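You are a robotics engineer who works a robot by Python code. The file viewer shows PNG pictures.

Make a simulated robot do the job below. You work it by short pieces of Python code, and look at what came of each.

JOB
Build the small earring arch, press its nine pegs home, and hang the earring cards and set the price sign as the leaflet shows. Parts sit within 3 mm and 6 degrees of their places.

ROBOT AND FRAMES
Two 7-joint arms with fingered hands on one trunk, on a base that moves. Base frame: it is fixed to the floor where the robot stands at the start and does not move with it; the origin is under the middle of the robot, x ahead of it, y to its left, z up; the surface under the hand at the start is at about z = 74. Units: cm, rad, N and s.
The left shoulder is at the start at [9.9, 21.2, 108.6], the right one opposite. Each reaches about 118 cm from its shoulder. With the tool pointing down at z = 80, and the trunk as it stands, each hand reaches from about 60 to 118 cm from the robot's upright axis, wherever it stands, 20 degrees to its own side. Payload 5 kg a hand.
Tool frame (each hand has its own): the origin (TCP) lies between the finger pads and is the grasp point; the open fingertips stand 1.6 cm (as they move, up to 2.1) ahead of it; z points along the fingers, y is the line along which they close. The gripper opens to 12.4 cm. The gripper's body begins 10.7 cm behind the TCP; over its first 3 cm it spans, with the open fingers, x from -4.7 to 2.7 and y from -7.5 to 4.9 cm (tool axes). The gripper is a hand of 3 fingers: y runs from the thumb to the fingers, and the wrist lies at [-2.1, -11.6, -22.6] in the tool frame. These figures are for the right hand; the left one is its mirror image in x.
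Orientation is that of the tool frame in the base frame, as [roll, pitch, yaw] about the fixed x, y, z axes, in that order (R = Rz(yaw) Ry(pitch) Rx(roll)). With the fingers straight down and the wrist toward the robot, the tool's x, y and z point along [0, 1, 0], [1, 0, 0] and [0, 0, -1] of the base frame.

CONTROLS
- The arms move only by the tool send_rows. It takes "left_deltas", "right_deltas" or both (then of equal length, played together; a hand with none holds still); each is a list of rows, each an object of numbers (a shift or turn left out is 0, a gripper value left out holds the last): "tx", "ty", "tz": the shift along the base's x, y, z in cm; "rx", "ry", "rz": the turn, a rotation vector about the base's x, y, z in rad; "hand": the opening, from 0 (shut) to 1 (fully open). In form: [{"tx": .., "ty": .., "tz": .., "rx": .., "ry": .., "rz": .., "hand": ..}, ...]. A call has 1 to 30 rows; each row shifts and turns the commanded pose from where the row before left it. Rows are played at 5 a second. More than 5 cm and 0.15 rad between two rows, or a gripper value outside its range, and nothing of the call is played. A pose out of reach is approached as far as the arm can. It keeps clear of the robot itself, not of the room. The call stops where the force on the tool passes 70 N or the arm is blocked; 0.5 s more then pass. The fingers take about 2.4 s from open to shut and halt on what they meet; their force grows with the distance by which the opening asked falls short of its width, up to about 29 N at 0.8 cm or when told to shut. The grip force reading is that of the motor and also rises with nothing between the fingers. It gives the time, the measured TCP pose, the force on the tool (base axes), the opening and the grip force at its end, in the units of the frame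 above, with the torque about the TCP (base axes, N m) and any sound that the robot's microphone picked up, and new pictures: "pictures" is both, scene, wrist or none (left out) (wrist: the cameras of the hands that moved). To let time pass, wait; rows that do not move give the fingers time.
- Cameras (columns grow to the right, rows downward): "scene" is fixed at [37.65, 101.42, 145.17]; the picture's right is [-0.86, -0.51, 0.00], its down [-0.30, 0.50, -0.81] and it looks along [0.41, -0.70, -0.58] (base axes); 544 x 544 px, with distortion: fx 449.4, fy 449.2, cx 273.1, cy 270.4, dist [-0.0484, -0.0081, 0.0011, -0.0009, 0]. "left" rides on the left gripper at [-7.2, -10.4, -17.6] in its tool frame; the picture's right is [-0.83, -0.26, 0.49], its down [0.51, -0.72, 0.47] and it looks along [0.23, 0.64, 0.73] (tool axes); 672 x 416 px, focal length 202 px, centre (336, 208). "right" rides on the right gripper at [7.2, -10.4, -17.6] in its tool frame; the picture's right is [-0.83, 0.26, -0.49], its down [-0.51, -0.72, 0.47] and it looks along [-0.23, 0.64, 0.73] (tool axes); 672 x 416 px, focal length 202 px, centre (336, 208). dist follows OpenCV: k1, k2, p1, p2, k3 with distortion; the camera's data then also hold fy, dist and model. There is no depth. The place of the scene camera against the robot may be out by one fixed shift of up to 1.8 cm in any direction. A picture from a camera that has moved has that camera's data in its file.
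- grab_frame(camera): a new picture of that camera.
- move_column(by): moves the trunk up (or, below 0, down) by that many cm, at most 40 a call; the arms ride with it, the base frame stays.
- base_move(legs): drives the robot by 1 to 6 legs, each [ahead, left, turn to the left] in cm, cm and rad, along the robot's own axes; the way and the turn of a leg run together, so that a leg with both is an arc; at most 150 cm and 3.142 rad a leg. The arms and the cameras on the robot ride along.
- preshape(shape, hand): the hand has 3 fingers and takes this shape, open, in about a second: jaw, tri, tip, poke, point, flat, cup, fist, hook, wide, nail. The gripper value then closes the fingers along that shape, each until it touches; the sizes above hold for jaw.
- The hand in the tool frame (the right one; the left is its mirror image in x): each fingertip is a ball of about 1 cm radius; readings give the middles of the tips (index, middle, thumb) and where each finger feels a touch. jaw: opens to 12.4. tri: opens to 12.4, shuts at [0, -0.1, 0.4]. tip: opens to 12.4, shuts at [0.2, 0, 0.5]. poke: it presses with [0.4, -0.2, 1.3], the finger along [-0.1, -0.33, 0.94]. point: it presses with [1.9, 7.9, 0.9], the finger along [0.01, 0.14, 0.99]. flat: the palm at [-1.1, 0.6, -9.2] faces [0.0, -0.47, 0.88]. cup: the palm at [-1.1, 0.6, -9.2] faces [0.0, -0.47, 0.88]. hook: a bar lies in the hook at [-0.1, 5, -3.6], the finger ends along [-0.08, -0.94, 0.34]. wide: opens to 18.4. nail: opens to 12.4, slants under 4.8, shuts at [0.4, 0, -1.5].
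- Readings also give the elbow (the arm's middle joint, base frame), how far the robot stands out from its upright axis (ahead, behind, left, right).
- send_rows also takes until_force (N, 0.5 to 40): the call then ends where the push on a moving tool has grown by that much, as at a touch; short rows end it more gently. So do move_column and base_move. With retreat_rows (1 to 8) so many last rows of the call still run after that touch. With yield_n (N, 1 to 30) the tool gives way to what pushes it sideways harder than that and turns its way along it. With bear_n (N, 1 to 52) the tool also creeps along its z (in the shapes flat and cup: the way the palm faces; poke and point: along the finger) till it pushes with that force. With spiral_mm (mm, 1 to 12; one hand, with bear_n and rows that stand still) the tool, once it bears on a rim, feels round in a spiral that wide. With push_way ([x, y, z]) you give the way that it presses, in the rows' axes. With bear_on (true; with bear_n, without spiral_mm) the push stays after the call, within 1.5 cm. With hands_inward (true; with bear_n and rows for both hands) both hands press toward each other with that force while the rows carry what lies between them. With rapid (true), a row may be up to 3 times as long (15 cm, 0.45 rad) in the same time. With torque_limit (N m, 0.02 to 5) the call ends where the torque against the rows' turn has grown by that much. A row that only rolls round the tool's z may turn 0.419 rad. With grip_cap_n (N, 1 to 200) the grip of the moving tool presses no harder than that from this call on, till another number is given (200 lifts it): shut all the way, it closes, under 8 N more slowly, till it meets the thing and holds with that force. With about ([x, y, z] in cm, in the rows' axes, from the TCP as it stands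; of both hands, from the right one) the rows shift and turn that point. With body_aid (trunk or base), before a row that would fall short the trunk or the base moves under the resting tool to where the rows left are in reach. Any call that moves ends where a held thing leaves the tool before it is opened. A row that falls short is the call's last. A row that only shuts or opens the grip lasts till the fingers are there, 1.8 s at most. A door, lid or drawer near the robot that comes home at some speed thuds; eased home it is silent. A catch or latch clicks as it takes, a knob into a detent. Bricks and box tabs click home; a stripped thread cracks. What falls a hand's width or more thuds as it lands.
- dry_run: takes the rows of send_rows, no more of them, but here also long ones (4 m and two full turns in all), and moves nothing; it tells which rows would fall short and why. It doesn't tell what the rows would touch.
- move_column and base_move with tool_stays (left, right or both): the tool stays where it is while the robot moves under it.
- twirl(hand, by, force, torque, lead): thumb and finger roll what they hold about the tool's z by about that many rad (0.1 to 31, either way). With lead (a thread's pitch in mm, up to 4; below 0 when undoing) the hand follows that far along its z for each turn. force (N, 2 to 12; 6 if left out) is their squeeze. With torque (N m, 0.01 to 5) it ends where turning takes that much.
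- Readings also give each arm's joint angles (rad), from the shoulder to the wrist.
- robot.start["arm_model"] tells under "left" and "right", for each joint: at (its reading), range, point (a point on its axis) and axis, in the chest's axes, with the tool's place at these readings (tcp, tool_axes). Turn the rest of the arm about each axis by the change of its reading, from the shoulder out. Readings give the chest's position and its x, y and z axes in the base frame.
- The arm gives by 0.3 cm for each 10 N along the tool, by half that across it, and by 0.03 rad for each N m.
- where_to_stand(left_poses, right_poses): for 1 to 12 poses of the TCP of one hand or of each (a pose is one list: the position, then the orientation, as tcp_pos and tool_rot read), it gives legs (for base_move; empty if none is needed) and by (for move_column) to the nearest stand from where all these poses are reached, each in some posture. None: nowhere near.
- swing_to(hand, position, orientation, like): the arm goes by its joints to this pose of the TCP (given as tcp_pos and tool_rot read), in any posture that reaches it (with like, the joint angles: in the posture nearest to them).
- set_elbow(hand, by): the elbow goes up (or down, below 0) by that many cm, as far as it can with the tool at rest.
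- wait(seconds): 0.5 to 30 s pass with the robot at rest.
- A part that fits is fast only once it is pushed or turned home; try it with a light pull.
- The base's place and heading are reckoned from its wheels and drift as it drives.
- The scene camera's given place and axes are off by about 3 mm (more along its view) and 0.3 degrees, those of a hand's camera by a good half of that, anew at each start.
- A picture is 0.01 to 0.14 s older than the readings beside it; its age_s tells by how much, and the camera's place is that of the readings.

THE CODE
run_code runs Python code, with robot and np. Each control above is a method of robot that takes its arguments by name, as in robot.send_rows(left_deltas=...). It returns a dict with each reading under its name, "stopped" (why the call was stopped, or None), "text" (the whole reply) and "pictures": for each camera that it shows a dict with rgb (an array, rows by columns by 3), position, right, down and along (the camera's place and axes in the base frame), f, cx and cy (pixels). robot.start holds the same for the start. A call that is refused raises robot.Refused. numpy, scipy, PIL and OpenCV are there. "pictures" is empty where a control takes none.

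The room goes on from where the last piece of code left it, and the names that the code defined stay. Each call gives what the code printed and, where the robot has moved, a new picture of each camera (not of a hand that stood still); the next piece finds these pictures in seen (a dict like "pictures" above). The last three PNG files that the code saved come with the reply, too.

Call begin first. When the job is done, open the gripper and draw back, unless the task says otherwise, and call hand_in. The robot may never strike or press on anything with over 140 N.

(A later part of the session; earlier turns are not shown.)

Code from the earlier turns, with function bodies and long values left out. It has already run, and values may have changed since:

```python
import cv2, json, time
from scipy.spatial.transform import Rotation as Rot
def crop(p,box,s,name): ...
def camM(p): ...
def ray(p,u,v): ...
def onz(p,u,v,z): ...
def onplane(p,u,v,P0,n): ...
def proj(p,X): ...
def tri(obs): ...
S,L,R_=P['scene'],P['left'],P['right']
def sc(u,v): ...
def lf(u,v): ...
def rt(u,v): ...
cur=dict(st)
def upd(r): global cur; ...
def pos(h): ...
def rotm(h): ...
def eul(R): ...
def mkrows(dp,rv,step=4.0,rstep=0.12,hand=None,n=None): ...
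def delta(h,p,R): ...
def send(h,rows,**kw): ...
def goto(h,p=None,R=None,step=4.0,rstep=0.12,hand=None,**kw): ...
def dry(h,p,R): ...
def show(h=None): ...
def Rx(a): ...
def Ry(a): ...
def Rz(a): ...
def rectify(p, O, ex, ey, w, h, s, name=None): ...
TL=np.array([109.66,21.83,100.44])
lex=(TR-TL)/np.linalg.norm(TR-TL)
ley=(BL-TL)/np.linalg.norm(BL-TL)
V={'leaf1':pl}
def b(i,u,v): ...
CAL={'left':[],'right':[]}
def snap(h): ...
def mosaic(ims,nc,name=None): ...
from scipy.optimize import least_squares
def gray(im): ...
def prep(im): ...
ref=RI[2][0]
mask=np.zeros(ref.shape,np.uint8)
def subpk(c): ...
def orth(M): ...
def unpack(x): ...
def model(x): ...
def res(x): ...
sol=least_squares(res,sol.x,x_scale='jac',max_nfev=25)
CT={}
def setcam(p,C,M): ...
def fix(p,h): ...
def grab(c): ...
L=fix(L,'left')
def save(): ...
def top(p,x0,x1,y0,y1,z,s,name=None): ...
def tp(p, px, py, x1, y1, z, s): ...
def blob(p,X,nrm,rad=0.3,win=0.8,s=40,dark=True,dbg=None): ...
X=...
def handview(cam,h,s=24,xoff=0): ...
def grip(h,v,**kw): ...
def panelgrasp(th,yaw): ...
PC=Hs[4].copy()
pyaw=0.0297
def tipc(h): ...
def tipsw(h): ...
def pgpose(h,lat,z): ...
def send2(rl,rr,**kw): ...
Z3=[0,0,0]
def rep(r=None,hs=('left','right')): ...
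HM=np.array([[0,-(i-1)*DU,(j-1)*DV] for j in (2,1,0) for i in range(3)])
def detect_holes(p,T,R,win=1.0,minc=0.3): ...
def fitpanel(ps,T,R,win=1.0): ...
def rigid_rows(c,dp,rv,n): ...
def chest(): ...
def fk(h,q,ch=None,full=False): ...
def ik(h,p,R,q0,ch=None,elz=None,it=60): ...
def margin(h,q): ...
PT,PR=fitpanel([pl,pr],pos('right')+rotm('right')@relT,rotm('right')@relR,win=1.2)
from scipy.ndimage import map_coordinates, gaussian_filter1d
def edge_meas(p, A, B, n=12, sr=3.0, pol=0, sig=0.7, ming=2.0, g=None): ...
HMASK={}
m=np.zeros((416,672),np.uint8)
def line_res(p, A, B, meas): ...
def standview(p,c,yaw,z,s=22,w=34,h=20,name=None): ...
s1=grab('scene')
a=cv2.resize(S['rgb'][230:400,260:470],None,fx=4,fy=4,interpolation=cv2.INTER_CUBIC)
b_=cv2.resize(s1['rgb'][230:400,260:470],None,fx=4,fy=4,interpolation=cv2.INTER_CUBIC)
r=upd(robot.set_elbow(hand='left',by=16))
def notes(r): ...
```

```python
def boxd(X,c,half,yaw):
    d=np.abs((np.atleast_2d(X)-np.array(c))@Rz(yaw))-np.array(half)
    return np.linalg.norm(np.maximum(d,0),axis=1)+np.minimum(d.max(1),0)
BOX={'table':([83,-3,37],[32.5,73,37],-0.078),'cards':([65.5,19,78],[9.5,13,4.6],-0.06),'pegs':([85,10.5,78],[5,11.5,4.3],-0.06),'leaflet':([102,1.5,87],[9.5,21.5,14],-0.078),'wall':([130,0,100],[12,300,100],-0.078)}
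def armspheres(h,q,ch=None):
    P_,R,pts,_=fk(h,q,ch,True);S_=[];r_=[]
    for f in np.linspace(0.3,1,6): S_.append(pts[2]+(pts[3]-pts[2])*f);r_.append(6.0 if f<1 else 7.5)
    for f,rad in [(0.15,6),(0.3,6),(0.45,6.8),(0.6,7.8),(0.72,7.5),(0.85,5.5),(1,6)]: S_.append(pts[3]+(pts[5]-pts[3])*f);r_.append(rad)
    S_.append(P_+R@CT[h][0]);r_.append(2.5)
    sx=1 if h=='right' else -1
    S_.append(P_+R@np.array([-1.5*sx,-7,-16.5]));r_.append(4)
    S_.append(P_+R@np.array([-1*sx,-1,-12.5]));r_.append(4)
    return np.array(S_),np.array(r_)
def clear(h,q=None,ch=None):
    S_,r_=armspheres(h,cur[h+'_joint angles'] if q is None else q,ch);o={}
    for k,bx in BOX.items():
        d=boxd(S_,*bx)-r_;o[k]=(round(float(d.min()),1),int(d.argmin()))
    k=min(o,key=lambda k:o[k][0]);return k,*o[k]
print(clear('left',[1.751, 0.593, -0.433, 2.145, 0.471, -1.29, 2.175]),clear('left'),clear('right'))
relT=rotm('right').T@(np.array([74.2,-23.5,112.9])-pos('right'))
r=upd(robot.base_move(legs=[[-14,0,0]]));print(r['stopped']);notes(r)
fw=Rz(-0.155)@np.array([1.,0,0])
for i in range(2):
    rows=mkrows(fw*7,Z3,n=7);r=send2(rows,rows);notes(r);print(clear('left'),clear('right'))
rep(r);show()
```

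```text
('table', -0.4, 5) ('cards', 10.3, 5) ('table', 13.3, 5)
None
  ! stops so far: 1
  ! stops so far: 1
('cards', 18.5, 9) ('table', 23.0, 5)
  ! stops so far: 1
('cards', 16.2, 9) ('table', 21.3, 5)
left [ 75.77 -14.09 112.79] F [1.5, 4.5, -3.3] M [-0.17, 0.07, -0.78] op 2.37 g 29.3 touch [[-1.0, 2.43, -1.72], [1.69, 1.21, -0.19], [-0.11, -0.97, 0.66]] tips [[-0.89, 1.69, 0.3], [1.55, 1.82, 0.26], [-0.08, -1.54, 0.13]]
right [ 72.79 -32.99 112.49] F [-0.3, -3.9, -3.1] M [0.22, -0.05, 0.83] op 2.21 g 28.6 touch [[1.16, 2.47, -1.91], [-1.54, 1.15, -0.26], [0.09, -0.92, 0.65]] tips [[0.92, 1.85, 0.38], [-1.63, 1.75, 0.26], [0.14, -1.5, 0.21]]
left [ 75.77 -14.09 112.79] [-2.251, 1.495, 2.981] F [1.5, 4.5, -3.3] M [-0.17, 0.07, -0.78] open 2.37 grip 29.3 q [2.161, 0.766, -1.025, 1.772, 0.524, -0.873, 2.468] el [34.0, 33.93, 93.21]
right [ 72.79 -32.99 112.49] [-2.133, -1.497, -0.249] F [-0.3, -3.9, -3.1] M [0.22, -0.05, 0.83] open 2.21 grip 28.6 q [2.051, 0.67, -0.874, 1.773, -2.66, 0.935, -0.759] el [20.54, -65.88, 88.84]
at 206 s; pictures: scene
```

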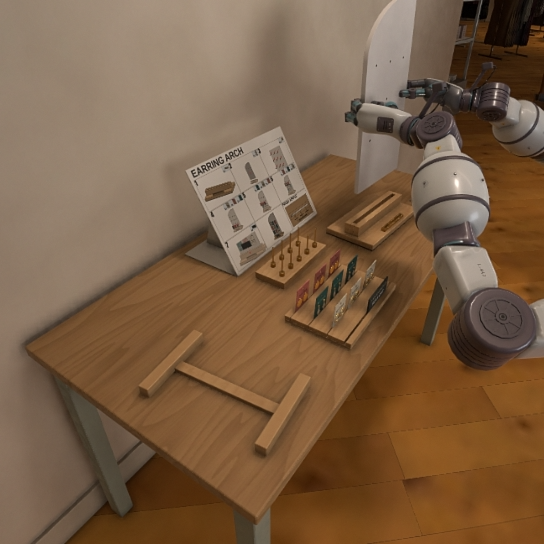

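```python
def notes(r):
    for l in r['text'].split('\n'):
        if (':' not in l and l.strip()) or l.startswith('sound') or 'leant' in l or 'heard' in l: print('  !',l)
for i in range(3):
    r=upd(robot.move_column(by=-2.5));notes(r);print(r['stopped'],clear('left'),clear('right'),cur['left_elbow'],cur['right_elbow'])
    if min(clear('left')[1],clear('right')[1])<7: break
rep(r);show()
def stand_segs(x):
    cx,cy,cz,yaw,sl,sw,bl,bw,pl_,pb,pf,zp=x;R=Rz(yaw);T=np.array([cx,cy,cz])
    W=lambda a,b_,c:T+R@np.array([a,b_,c])
    return {'sb':(W(sw,sl-.5,0),W(sw,-sl+.5,0)),'sf':(W(-sw,sl-.5,0),W(-sw,-sl+.5,0)),'sl':(W(-.15,sl,0),W(.15,sl,0)),'sr':(W(-.15,-sl,0),W(.15,-sl,0)),
     'bb':(W(bw,bl-.5,0),W(bw,-bl+.5,0)),'bf':(W(-bw,bl-.5,0),W(-bw,-bl+.5,0)),
     'pb':(W(pb,pl_-1,zp),W(pb,-pl_+1,zp)),'pf':(W(-pf,pl_-1,zp),W(-pf,-pl_+1,zp)),
     'pl':(W(-pf+.5,pl_,zp),W(-4,pl_,zp)),'pr':(W(-pf+.5,-pl_,zp),W(-4,-pl_,zp)),'pl2':(W(pb-.5,pl_,zp),W(5.5,pl_,zp)),'pr2':(W(pb-.5,-pl_,zp),W(5.5,-pl_,zp))}
def fit_edges(ps,segf,x0,free,names=None,srs=(4,2,1.5),ming=2.0,verbose=True,n=10):
    x=np.array(x0,float);gs=[gray(p['rgb']) for p in ps]
    for sr in srs:
        sg=segf(x);Ms=[]
        for p,g in zip(ps,gs):
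            for k,sgk in sg.items():
                if names and k not in names: continue
                A,B=sgk[:2];pol=sgk[2] if len(sgk)>2 else 0
                nn=int(np.clip(np.linalg.norm(A-B)*n/10,2,25))
                m=edge_meas(p,A,B,n=nn,sr=sr,g=g,ming=ming,pol=pol)
                if m: Ms.append((p,k,m))
        def rs(y):
            xx=x.copy();xx[free]=y;sg=segf(xx)
            return np.concatenate([line_res(p,*sg[k][:2],m) for p,k,m in Ms]+[(y-np.array(x0)[free])*0.05])
        s_=least_squares(rs,x[free],loss='cauchy',f_scale=0.3);x[free]=s_.x
    if verbose: print('n',len(s_.fun),'med',np.median(np.abs(s_.fun)).round(2),{k:sum(len(m) for _,kk,m in Ms if kk==k) for k in sg})
    return x,Ms
np.set_printoptions(precision=3)
x0=[74.1,-22.9,78.5,-0.152,12.7,0.65,14.1,2.4,15,8,8,-3]
SX,Ms=fit_edges(CAL['right']+[V['base3']],stand_segs,x0,list(range(12)),srs=(3,2,1.5,1.5));print(SX)
```

```text
None ('cards', 6.0, 8) ('table', 16.8, 7) [36.75, 14.32, 72.4] [22.82, -63.54, 82.03]
left [ 75.56 -14.07 110.7 ] F [0.7, 2.4, -1.9] M [-0.08, 0.13, -0.69] op 2.28 g 28.8 touch [[-0.83, 2.49, -1.81], [1.62, 1.35, -0.09], [-0.12, -0.76, 0.5]] tips [[-0.74, 1.84, 0.31], [1.48, 1.91, 0.28], [0.02, -1.34, 0.04]]
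right [ 72.48 -33.05 110.35] F [-0.8, -1.8, -1.9] M [0.19, -0.08, 0.74] op 2.19 g 29.0 touch [[1.06, 2.48, -1.92], [-1.6, 1.29, -0.07], [0.06, -0.96, 0.56]] tips [[0.92, 1.85, 0.38], [-1.63, 1.75, 0.26], [0.14, -1.5, 0.21]]
left [ 75.56 -14.07 110.7 ] [-2.305, 1.501, 2.927] F [0.7, 2.4, -1.9] M [-0.08, 0.13, -0.69] open 2.28 grip 28.8 q [1.772, 0.269, -0.243, 1.792, 0.384, -1.19, 1.78] el [36.75, 14.32, 72.4]
right [ 72.48 -33.05 110.35] [-2.12, -1.5, -0.264] F [-0.8, -1.8, -1.9] M [0.19, -0.08, 0.74] open 2.19 grip 29.0 q [1.969, 0.592, -0.7, 1.794, -2.677, 1.014, -0.894] el [22.82, -63.54, 82.03]
n 1806 med 0.3 {'sb': 306, 'sf': 289, 'sl': 27, 'sr': 22, 'bb': 304, 'bf': 258, 'pb': 333, 'pf': 153, 'pl': 30, 'pr': 20, 'pl2': 27, 'pr2': 25}
[ 73.805 -22.732  79.551  -0.151  12.6     0.647  14.1     2.379  14.923   7.938   8.08   -3.407]
at 207 s; pictures: scene, right, left
```

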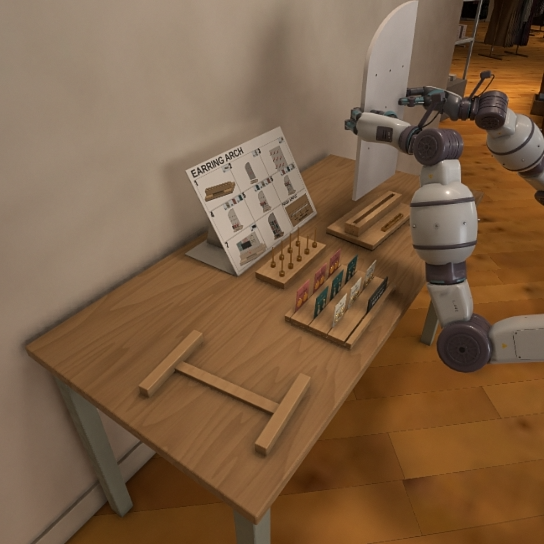

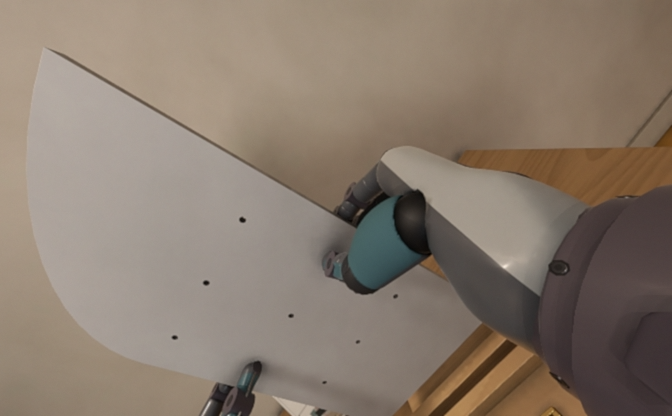

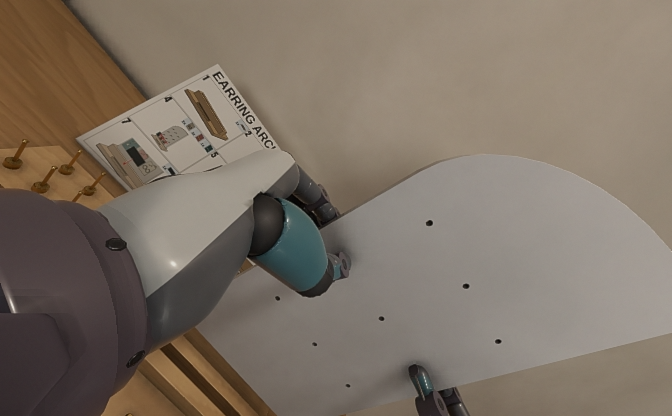

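```python
r=upd(robot.base_move(legs=[[-14,0,0]]));notes(r);print(r['stopped'],clear('left'),clear('right'))
rows=mkrows([0,0,4],Z3,n=4);r=send2(rows,rows);notes(r)
r=upd(robot.move_column(by=-8));notes(r);print(r['stopped'],clear('left'),clear('right'),cur['left_elbow'],cur['right_elbow'])
r=upd(robot.set_elbow(hand='left',by=float(85-cur['left_elbow'][2])));notes(r)
r=upd(robot.set_elbow(hand='right',by=float(85-cur['right_elbow'][2])));notes(r)
rep(r);show();print(cur['chest position'])
cp,cR=chest()
for h in ['left','right']: print(clear(h,None,(cp+fw*14,cR)))
```

```text
None ('cards', 17.3, 9) ('table', 25.5, 9)
None ('table', 14.3, 8) ('table', 21.3, 9) [24.76, 3.81, 64.44] [11.75, -61.59, 75.3]
left [ 61.72 -11.89 106.51] F [0.2, 3.5, -3.0] M [-0.03, -0.02, -0.75] op 2.35 g 28.8 touch [[-0.98, 2.47, -1.72], [1.63, 1.28, -0.21], [-0.12, -0.72, 0.53]] tips [[-0.82, 1.81, 0.34], [1.51, 1.9, 0.3], [-0.07, -1.44, 0.08]]
right [ 58.67 -30.89 106.07] F [0.0, -2.1, -3.6] M [0.12, 0.01, 0.69] op 2.12 g 28.7 touch [[0.94, 2.46, -1.92], [-1.57, 1.18, -0.22], [0.09, -0.89, 0.66]] tips [[0.96, 1.74, 0.4], [-1.51, 1.82, 0.22], [-0.01, -1.55, 0.18]]
left [ 61.72 -11.89 106.51] [-2.221, 1.5, 3.007] F [0.2, 3.5, -3.0] M [-0.03, -0.02, -0.75] open 2.35 grip 28.8 q [2.304, 0.78, -0.993, 1.824, 0.593, -0.949, 2.447] el [22.99, 36.21, 83.99]
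right [ 58.67 -30.89 106.07] [-2.004, -1.503, -0.361] F [0.0, -2.1, -3.6] M [0.12, 0.01, 0.69] open 2.12 grip 28.7 q [2.299, 0.745, -0.997, 1.822, -2.567, 0.948, -0.675] el [8.29, -66.87, 83.42]
[-22.09, -10.05, 86.64]
('cards', 8.9, 9)
('table', 16.2, 8)
at 216 s; pictures: scene, right, left
```

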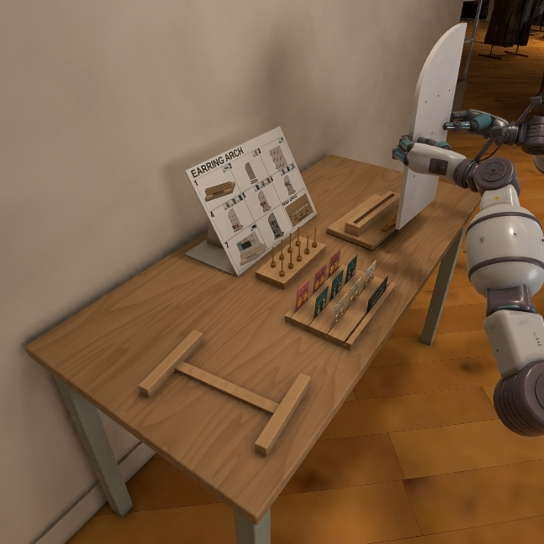

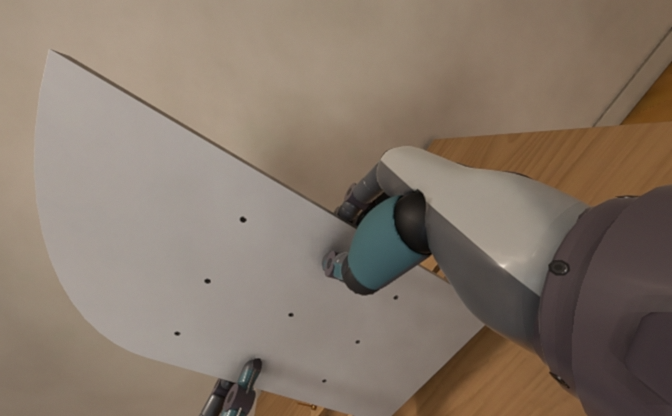

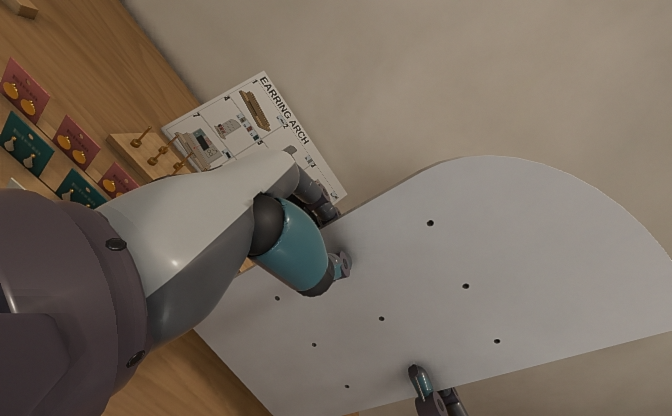

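```python
r=upd(robot.set_elbow(hand='left',by=8));notes(r)
r=upd(robot.base_move(legs=[[14.3,0.6,0]]));notes(r);print(r['stopped'],clear('left'),clear('right'));rep(r);show()
pl=snap('left');pr=snap('right')
PT,PR=fitpanel([pl,pr],(pos('left')+pos('right'))/2-fw*0.3,Rz(-0.155),win=1.3);print(PT,Rot.from_matrix(Rz(0.151)@PR).as_rotvec()*1000)
def overlay(p,segs,box,s,col=(0,255,255),im=None):
    x0,y0,x1,y1=box
    if im is None: im=cv2.resize(p['rgb'][y0:y1,x0:x1],None,fx=s,fy=s,interpolation=cv2.INTER_CUBIC)
    for sg in (segs.values() if isinstance(segs,dict) else segs):
        A,B=np.array(sg[0]),np.array(sg[1]);n=max(2,int(np.linalg.norm(A-B)*2))
        X=A+(B-A)*np.linspace(0,1,n)[:,None]
        X=X[((X-p['position'])@p['along'])>2]
        if len(X)==0: continue
        for u,v in (proj(p,X)-[x0,y0]+.5)*s-.5:
            if abs(u)<1e4 and abs(v)<1e4: cv2.circle(im,(int(round(u*8)),int(round(v*8))),8,col,-1,cv2.LINE_AA,3)
    return im
PB=-23.52;PW=12.5
def panel_segs(T,R,PB=PB,PW=PW):
    W=lambda a,b_,c:T+R@np.array([a,b_,c])
    return {'bot':(W(0,PW,PB),W(0,-PW,PB)),'l':(W(0,PW,PB),W(0,PW,10)),'r':(W(0,-PW,PB),W(0,-PW,25))}
ims=[]
for p,box in [(pl,(100,250,340,416)),(pr,(332,250,572,416))]:
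    im=overlay(p,stand_segs(SX),box,4);ims.append(overlay(p,panel_segs(PT,PR),box,4,(255,0,0),im))
mosaic(ims,2,'a.png');crop(grab('scene'),(310,150,440,260),8,'b.png')
```

```text
None ('cards', 9.6, 9) ('table', 16.0, 8)
left [ 76.05 -13.53 106.5 ] F [0.0, 3.6, -3.2] M [-0.02, 0.02, -0.71] op 2.32 g 28.9 touch [[-1.03, 2.51, -1.57], [1.6, 1.3, -0.28], [-0.04, -0.77, 0.45]] tips [[-0.82, 1.81, 0.34], [1.61, 1.86, 0.36], [-0.07, -1.44, 0.08]]
right [ 73.04 -32.59 106.12] F [-0.7, -2.9, -2.5] M [0.1, -0.03, 0.7] op 2.12 g 29.1 touch [[0.99, 2.4, -1.96], [-1.46, 1.22, -0.27], [0.08, -0.9, 0.6]] tips [[0.96, 1.74, 0.4], [-1.51, 1.82, 0.22], [0.1, -1.49, 0.26]]
left [ 76.05 -13.53 106.5 ] [-2.234, 1.503, 2.993] F [0.0, 3.6, -3.2] M [-0.02, 0.02, -0.71] open 2.32 grip 28.9 q [2.36, 0.808, -1.086, 1.826, 0.59, -0.913, 2.51] el [36.61, 35.88, 86.2]
right [ 73.04 -32.59 106.12] [-2.072, -1.501, -0.293] F [-0.7, -2.9, -2.5] M [0.1, -0.03, 0.7] open 2.12 grip 29.1 q [2.288, 0.747, -0.997, 1.822, -2.573, 0.944, -0.674] el [22.19, -68.43, 83.8]
holes [[0, 1, 2, 4, 6, 7, 8], [0, 1, 2, 4, 6, 7, 8]] rms 0.48
[ 74.152 -23.11  106.314] [14.918 44.841 -5.076]
at 221 s; pictures: scene, right, left, a.png, b.png
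```

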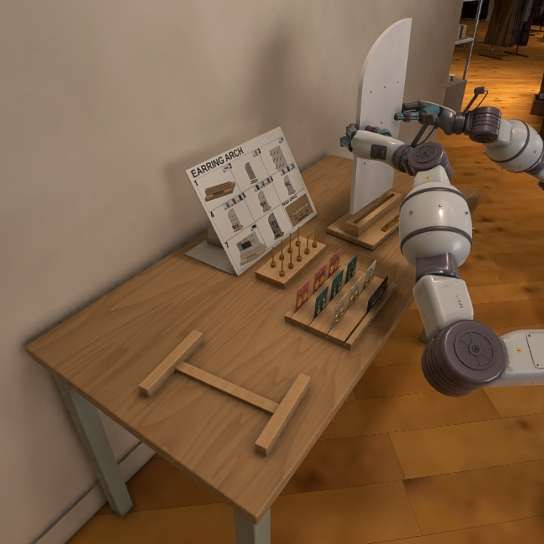

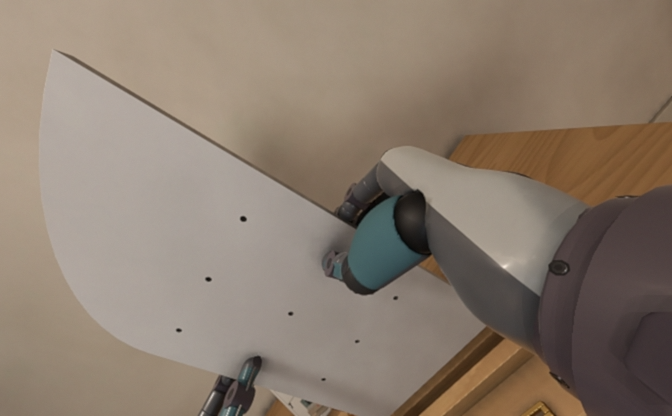

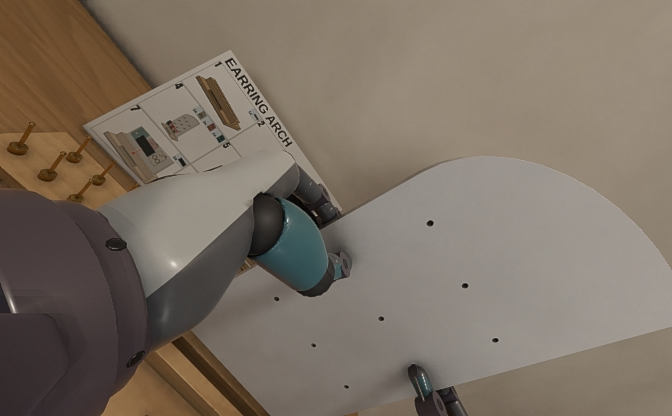

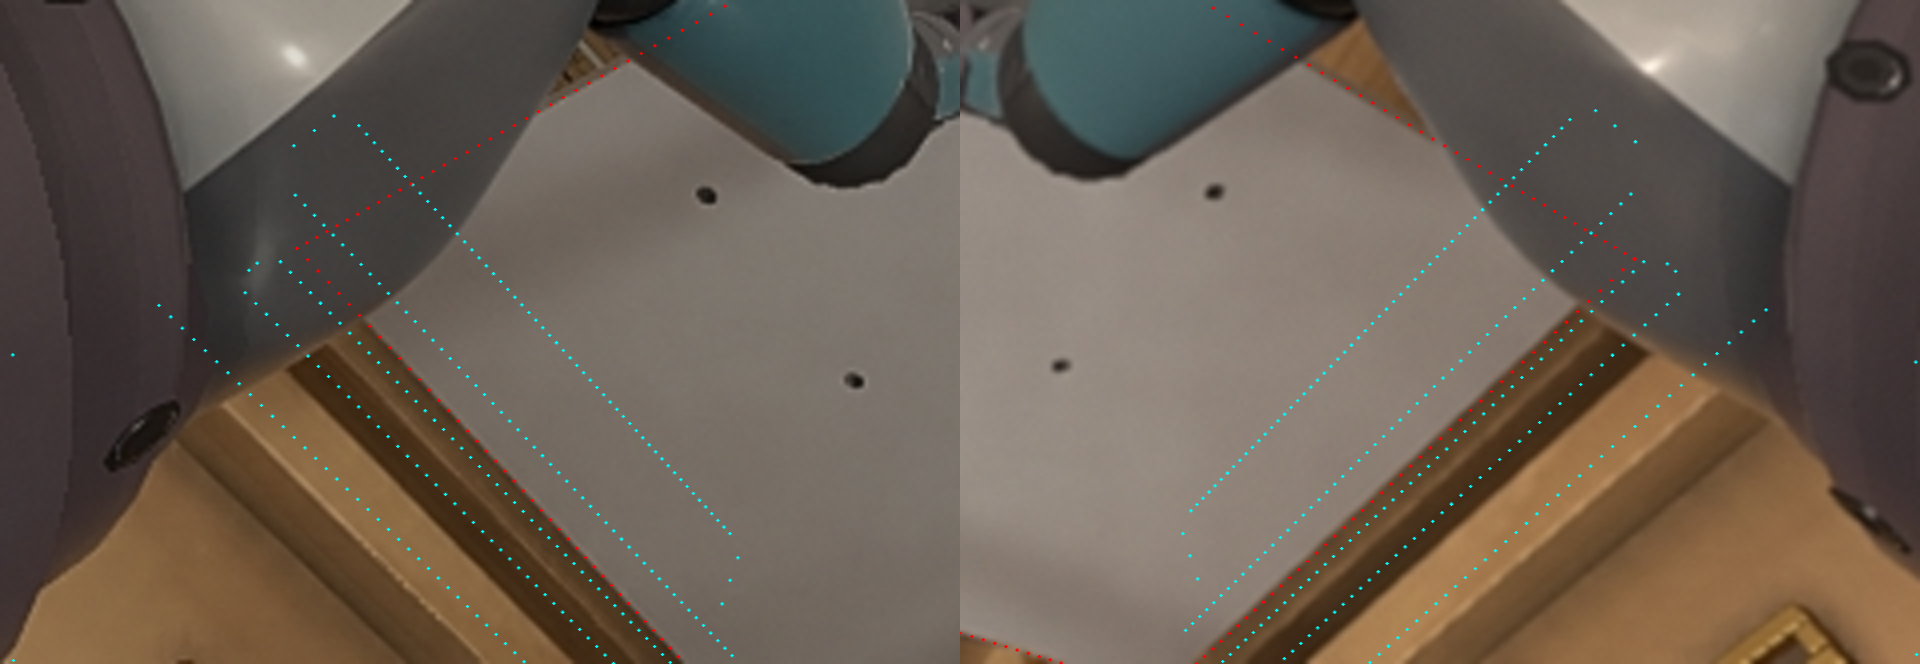

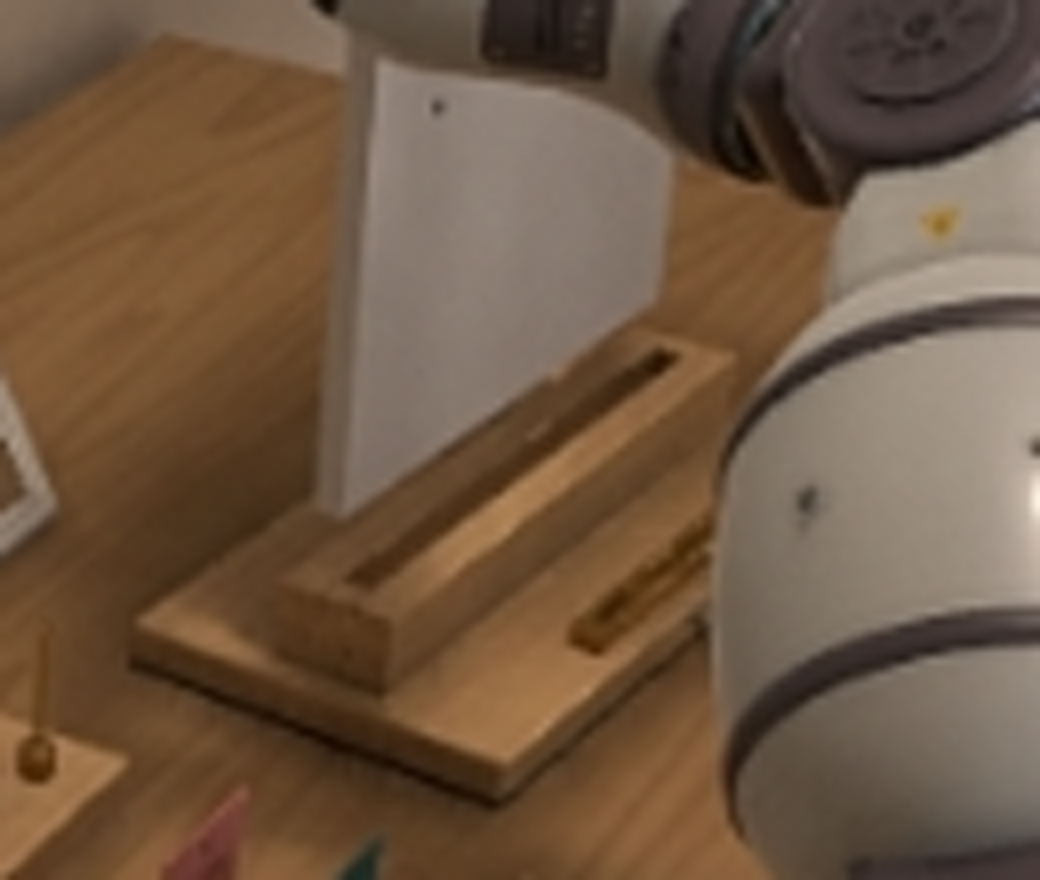

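```python
# panel size from the flat views
for key,names in [('pan1',['r','bot']),('pan2',['l','bot'])]:
    p=V[key];T_,Rr=fitpanel([p],PC,Rz(pyaw)@Ry(np.pi/2))
    x,_=fit_edges([p],lambda x:panel_segs(T_,Rr,x[0],x[1]),[PB,PW],[0,1],names=names,srs=(2,1.5));print(key,T_,x)
# leaflet as a landmark
LX=X.copy() if X.shape==(90,3) else model(sol.x)[2]
LX=model(sol.x)[2];LPTS=cv2.goodFeaturesToTrack(ref,90,0.03,16,mask=mask,blockSize=15).reshape(-1,2).astype(int);LREF=ref.copy();LO=TL-lex-ley
def xfcam(p,d):
    # camera in the current frame -> original frame; d=(dx,dy,dyaw): X_orig=Rz(dyaw)(X_cur-c)+c+(dx,dy)
    c=np.array([75.,-10,0]);R=Rz(d[2]);return setcam(p,R@(p['position']-c)+c+[d[0],d[1],d[3] if len(d)>3 else 0],camM(p)@R.T)
def to_cur(X,d):
    c=np.array([75.,-10,0]);return (np.array(X)-c-[d[0],d[1],0])@Rz(d[2])+c
def leaf_obs(p,SR=12,th=0.85):
    g,m=prep(rectify(p,LO,lex,ley,44,32,12));out=[];W=12
    g=np.pad(g,20,mode='edge');m=np.pad(m,20,mode='edge')
    for j,(x,y) in enumerate(LPTS):
        x2,y2=x+20,y+20
        if not m[y2-W-4:y2+W+5,x2-W-4:x2+W+5].all(): continue
        k=subpk(cv2.matchTemplate(g[y2-W-SR:y2+W+SR+1,x2-W-SR:x2+W+SR+1],LREF[y-W:y+W+1,x-W:x+W+1],cv2.TM_CCOEFF_NORMED))
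        if k is None or k[2]<th: continue
        u,v=proj(p,LO+lex*(x+k[0]-SR)/12+ley*(y+k[1]-SR)/12)[0]
        if 'h' in p and HMASK[p['h']][int(np.clip(v,0,415)),int(np.clip(u,0,671))]: continue
        out.append((j,u,v))
    return np.array(out)
def locate(ps,d0=(0,0,0)):
    d=np.array(d0,float)
    for it in range(2):
        ob=[leaf_obs(xfcam(p,d),SR=18 if it==0 else 6) for p in ps]
        f=lambda d:np.concatenate([(proj(xfcam(p,d),LX[o[:,0].astype(int)])-o[:,1:]).ravel() for p,o in zip(ps,ob) if len(o)])
        s_=least_squares(f,d,loss='cauchy',f_scale=0.3);d=s_.x
    print('leaf n',[len(o) for o in ob],'med',np.median(np.abs(s_.fun)).round(2));return d
DR=locate([pl],(-0.6,0,0));print(DR)
print(locate([pl],(*DR,0)))
SC=SX.copy();SC[:3]=to_cur(SX[:3],DR);SC[3]=SX[3]-DR[2];print(SC)
x,_=fit_edges([pl,pr],stand_segs,SC,[0,3],names=['sb','sf','bf'],srs=(2,1.5));print(x)
```

```text
holes [[0, 1, 2, 3, 4, 5, 6, 7, 8]] rms 0.04
n 44 med 0.03 {'bot': 19, 'l': 0, 'r': 23}
pan1 [77.064 55.231 77.834] [-23.495  12.49 ]
holes [[0, 1, 2, 3, 4, 5, 6, 7, 8]] rms 0.04
n 44 med 0.1 {'bot': 20, 'l': 22, 'r': 0}
pan2 [77.048 55.243 77.885] [-23.521  12.478]
leaf n [39] med 0.07
[0.756 1.437 0.006]
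leaf n [39] med 0.04
[ 0.851  1.46   0.006 -0.058]
[ 72.97  -24.157  79.551  -0.157  12.6     0.647  14.1     2.379  14.923   7.938   8.08   -3.407]
n 91 med 0.43 {'sb': 36, 'sf': 31, 'sl': 0, 'sr': 0, 'bb': 0, 'bf': 22, 'pb': 0, 'pf': 0, 'pl': 0, 'pr': 0, 'pl2': 0, 'pr2': 0}
[ 72.909 -24.157  79.551  -0.149  12.6     0.647  14.1     2.379  14.923   7.938   8.08   -3.407]
at 221 s; pictures: none, as the robot has not moved
```

```python
PB=-23.51;PW=12.49
def measure_panel():
    global PT,PR,pl,pr,SC,DR
    pl=snap('left');pr=snap('right')
    PT,PR=fitpanel([pl,pr],PT,PR,win=1.2)
    DR=locate([pl],DR);sc_=SX.copy();sc_[:3]=to_cur(SX[:3],DR);sc_[3]=SX[3]-DR[2];SCS.append(sc_);SC=np.mean(SCS,0)
    Rs=Rz(SC[3]);
    cor=[Rs.T@(PT+PR@np.array([0.6,s_*PW,PB])-SC[:3]) for s_ in (1,-1)]
    print('stand',sc_[:4],'corners',cor,'rot',Rot.from_matrix(Rs.T@PR).as_rotvec()*1000)
def move_panel(off,rot=(0,0,0),n=10,**kw):
    global PT,PR
    Rs=Rz(SC[3]);Rt=Rs@Rot.from_rotvec(rot).as_matrix();Tt=SC[:3]+Rs@np.array(off)-Rt@np.array([0.6,0,PB])
    rl,rr=rigid_rows(PT,Tt-PT,Rot.from_matrix(Rt@PR.T).as_rotvec(),n);r=send2(rl,rr,**kw);notes(r)
    PT,PR=Tt,Rt;return r
SCS=[SC.copy()]
lat=Rz(SC[3])@np.array([0,1.,0])
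send2(mkrows(-lat*0.06,Z3,n=1),mkrows(lat*0.06,Z3,n=1))
r=move_panel([0,0,1.5]);rep(r);measure_panel();print(clear('left'),clear('right'))
def viewslot():
    ims=[]
    for p,box in [(pl,(100,280,300,416)),(pr,(372,280,572,416))]:
        im=overlay(p,{k:v for k,v in stand_segs(SC).items() if k in('sb','sf','bf')},box,4);ims.append(overlay(p,panel_segs(PT,PR,PB,PW),box,4,(255,0,0),im))
    mosaic(ims,2,'a.png');crop(grab('scene'),(325,180,415,245),12,'b.png')
viewslot()
```

```text
left [ 74.16 -14.57 104.53] F [0.0, 3.1, -3.5] M [-0.03, -0.03, -0.74] op 2.32 g 29.0 touch [[-0.98, 2.34, -1.7], [1.65, 1.26, -0.19], [-0.13, -0.8, 0.45]] tips [[-0.82, 1.81, 0.34], [1.61, 1.86, 0.36], [-0.07, -1.44, 0.08]]
right [ 71.28 -33.45 104.42] F [1.1, -4.2, -2.6] M [0.05, 0.06, 0.64] op 2.13 g 29.1 touch [[1.05, 2.35, -1.9], [-1.53, 1.18, -0.24], [0.07, -0.87, 0.57]] tips [[0.96, 1.74, 0.4], [-1.51, 1.82, 0.22], [0.1, -1.49, 0.26]]
holes [[0, 1, 2, 4, 6, 7, 8], [0, 1, 2, 4, 6, 7, 8]] rms 1.04
leaf n [39] med 0.04
stand [ 72.516 -24.027  79.551  -0.162] corners [array([-0.033, 12.29 ,  1.424]), array([ -0.197, -12.69 ,   1.492])] rot [-2.653 11.869 -6.578]
('cards', 8.0, 9) ('table', 15.2, 9)
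at 225 s; pictures: scene, right, left, a.png, b.png
```

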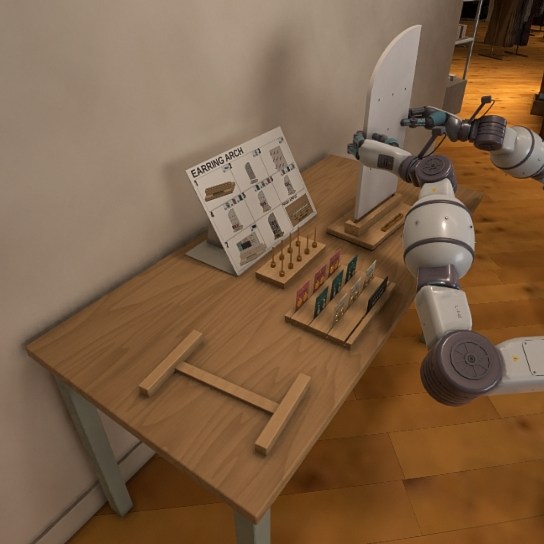

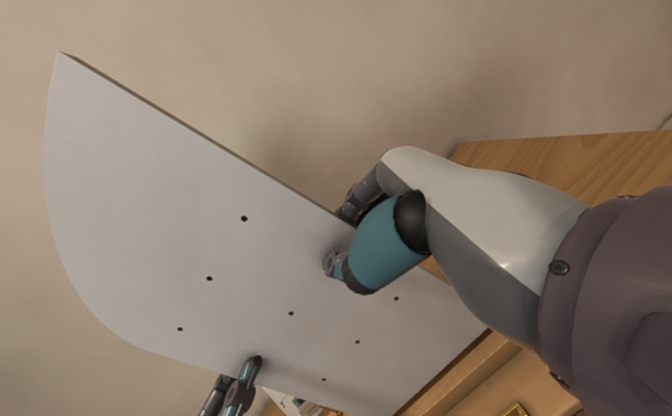

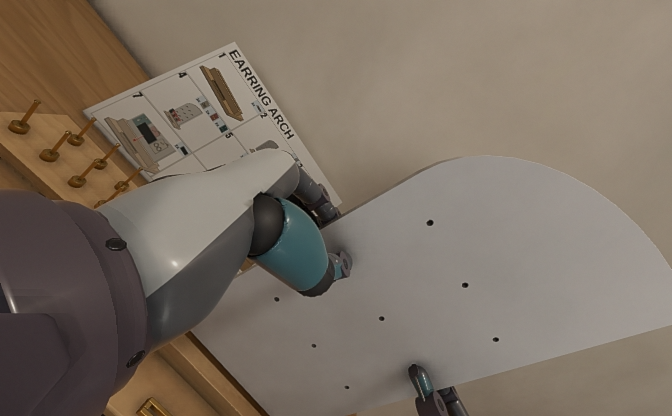

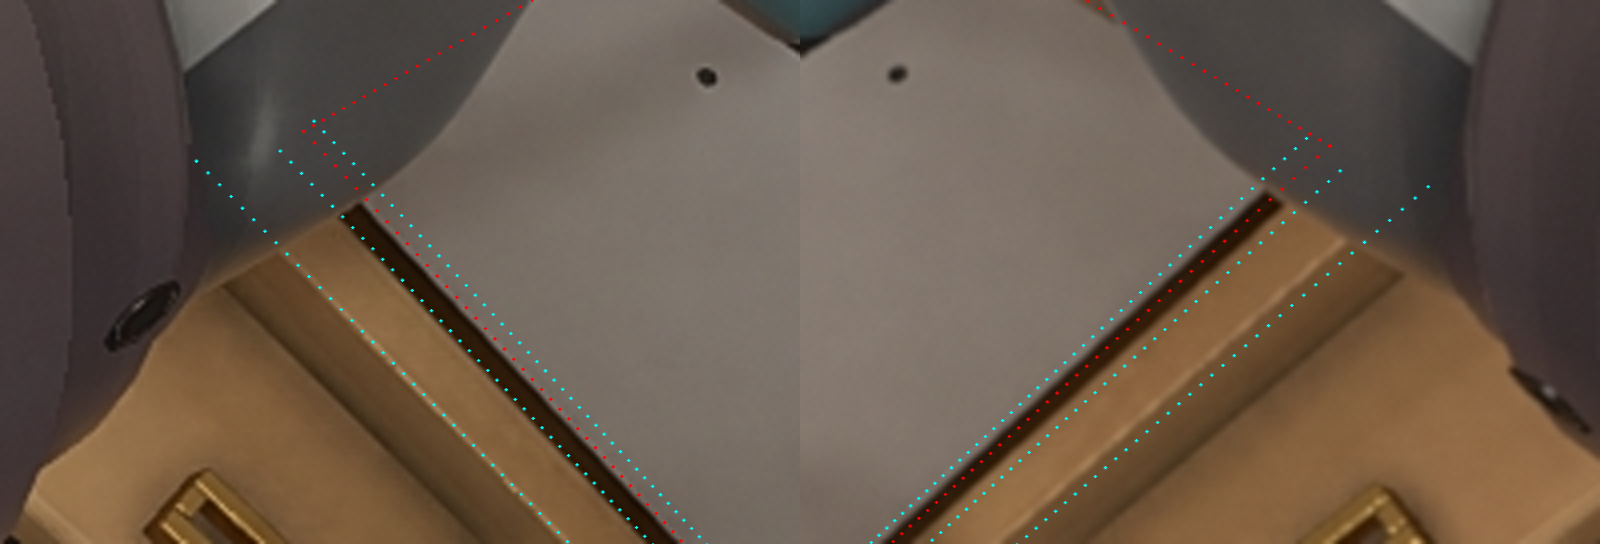

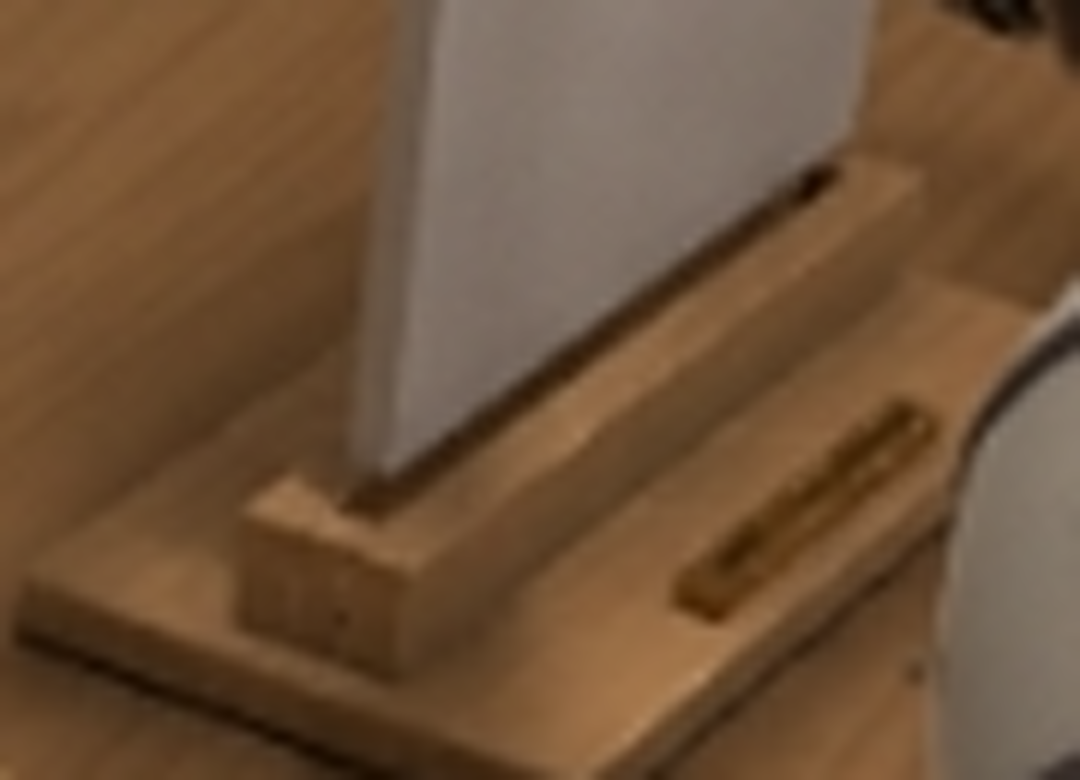

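```python
def brass_segs(sx,b_):
    bx,by,bz,ol,ow,il,iw=b_;R=Rz(sx[3]);T=np.array(sx[:3]);W=lambda a,c,d:T+R@np.array([bx+a,by+c,d])
    return {'ob':(W(ow,ol-.3,bz),W(ow,-ol+.3,bz)),'of':(W(-ow,ol-.3,bz),W(-ow,-ol+.3,bz)),'ib':(W(iw,il-.3,bz),W(iw,-il+.3,bz)),'if':(W(-iw,il-.3,bz),W(-iw,-il+.3,bz)),
            'ol':(W(-.3,ol,bz),W(.3,ol,bz)),'or':(W(-.3,-ol,bz),W(.3,-ol,bz)),'il':(W(-.05,il,bz),W(.05,il,bz)),'ir':(W(-.05,-il,bz),W(.05,-il,bz))}
bv=[CAL['right'][i] for i in (0,4,5,6,7)]+[V['base3']]
BX=[-6.4,0,-2.4,6.05,0.7,5.55,0.25]
ims=[]
for z in [-2.8,-2.4,-2.0]:
    for p in [CAL['right'][i] for i in (0,2,4,6)]:
        c=SX[:3]+Rz(SX[3])@np.array([-6.4,0,0]);im=standview(p,c,SX[3],SX[2]+z,s=30,w=15,h=4).copy()
        for xx in (-6,0,6): cv2.line(im,(int((7.5+xx)*30),0),(int((7.5+xx)*30),25),(0,255,255),1)
        cv2.line(im,(0,60),(25,60),(0,255,255),1);ims.append(im)
mosaic(ims,4,'a.png');
```

```text
at 225 s; pictures: a.png
```

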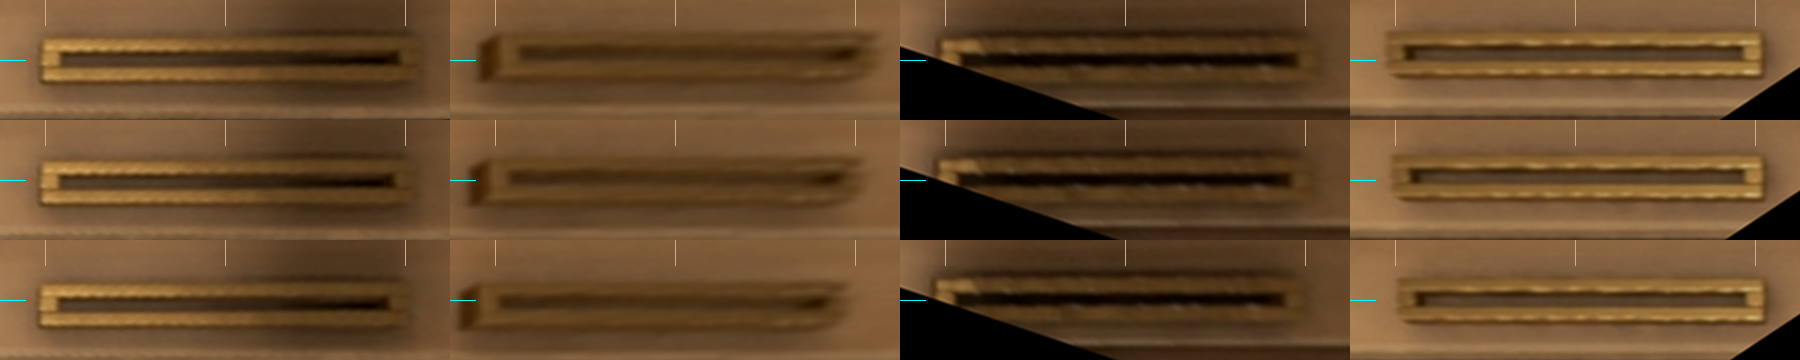

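```python
BX=[-6.35,0,-2.4,6.15,0.72,5.6,0.22]
def dcam(p,d):
    return setcam(p,p['position']+d[:3],camM(p)@Rot.from_rotvec(-np.array(d[3:])).as_matrix())
def joint_fit(ps,PT,PR,SC,usebot=True):
    n=len(ps);x=np.zeros(6*n+9)
    def unp(x):
        cams=[dcam(p,x[6*i:6*i+6]) for i,p in enumerate(ps)];y=x[6*n:]
        sc_=SC.copy();sc_[[0,1,3]]+=y[6:9]
        return cams,PT+y[:3],Rot.from_rotvec(y[3:6]).as_matrix()@PR,sc_
    def segs(T,R,sc_,h):
        ss=stand_segs(sc_);bs=brass_segs(sc_,BX);pn=panel_segs(T,R,PB,PW)
        o={k:ss[k] for k in ('sf','bf','pf')};o.update({k:bs[k] for k in (('ol','ob') if h=='left' else ('or','ob'))})
        Rs=Rz(sc_[3]);o['bfb']=(sc_[:3]+Rs@np.array([-sc_[7],13,sc_[11]]),sc_[:3]+Rs@np.array([-sc_[7],-13,sc_[11]]))
        if usebot:o['bot']=pn['bot']
        return o
    H=[detect_holes(p,PT,PR,1.0) for p in ps];gs=[gray(p['rgb']) for p in ps]
    for sr in (2.2,1.5,1.2):
        cams,T,R,sc_=unp(x);Ms=[]
        for i,p in enumerate(cams):
            for k,(A,B) in segs(T,R,sc_,p['h']).items():
                if k=='bfb': continue
                m=edge_meas(p,A,B,n=20 if np.linalg.norm(A-B)>3 else 4,sr=sr,g=gs[i],ming=3)
                if m: Ms.append((i,k,m))
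        def rs(x):
            cams,T,R,sc_=unp(x);o=[(x[:6*n].reshape(n,6)/np.array([.08]*3+[.003]*3)).ravel(),x[-3:]/np.array([.3,.3,.005])]
            for p,d in zip(cams,H): o.append((proj(p,T+HM[[k for k,_,_ in d]]@R.T)-np.array([[u,v] for _,u,v in d])).ravel()/0.08)
            sg=[segs(T,R,sc_,p['h']) for p in cams]
            for i,k,m in Ms: o.append(line_res(cams[i],*sg[i][k],m)/(0.6 if k not in('ol','or') else 0.3))
            return np.concatenate(o)
        s_=least_squares(rs,x,loss='soft_l1',x_scale='jac');x=s_.x
    cams,T,R,sc_=unp(x)
    print('cam corr',x[:6*n].reshape(n,6)*np.array([1,1,1,1e3,1e3,1e3]))
    print([(i,k,len(m),np.median(line_res(cams[i],*segs(T,R,sc_,cams[i]['h'])[k],m)).round(2)) for i,k,m in Ms])
    Rs=Rz(sc_[3]);cor=[Rs.T@(T+R@np.array([0.6,s*PW,PB])-sc_[:3]) for s in (1,-1)]
    print('stand',sc_[:4],'corners',cor,'rot',Rot.from_matrix(Rs.T@R).as_rotvec()*1000)
    return cams,T,R,sc_
(pl,pr),PT,PR,SC=joint_fit([pl,pr],PT,PR,SC)
def viewslot():
    ims=[]
    for p,box in [(pl,(90,310,290,416)),(pr,(382,310,582,416))]:
        im=overlay(p,[v for k,v in stand_segs(SC).items() if k in('sf','bf','pf')]+list(brass_segs(SC,BX).values()),box,4);ims.append(overlay(p,panel_segs(PT,PR,PB,PW),box,4,(255,0,0),im))
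    mosaic(ims,2,'a.png');crop(grab('scene'),(325,180,415,245),12,'b.png')
viewslot()
```

```text
cam corr [[ 0.086  0.044 -0.033  0.132 -0.15   0.555]
 [-0.084 -0.058 -0.157 -1.286  3.459  1.885]]
[(0, 'sf', 14, np.float64(0.01)), (0, 'bf', 10, np.float64(-0.04)), (0, 'ol', 4, np.float64(0.03)), (0, 'ob', 4, np.float64(0.12)), (0, 'bot', 14, np.float64(-0.09)), (1, 'sf', 15, np.float64(-0.09)), (1, 'bf', 10, np.float64(0.11)), (1, 'or', 4, np.float64(-0.07)), (1, 'ob', 3, np.float64(0.12)), (1, 'bot', 15, np.float64(0.01))]
stand [ 72.736 -23.959  79.551  -0.159] corners [array([-0.101, 12.339,  1.339]), array([ -0.129, -12.641,   1.355])] rot [-0.628 13.553 -1.128]
at 225 s; pictures: a.png, b.png
```

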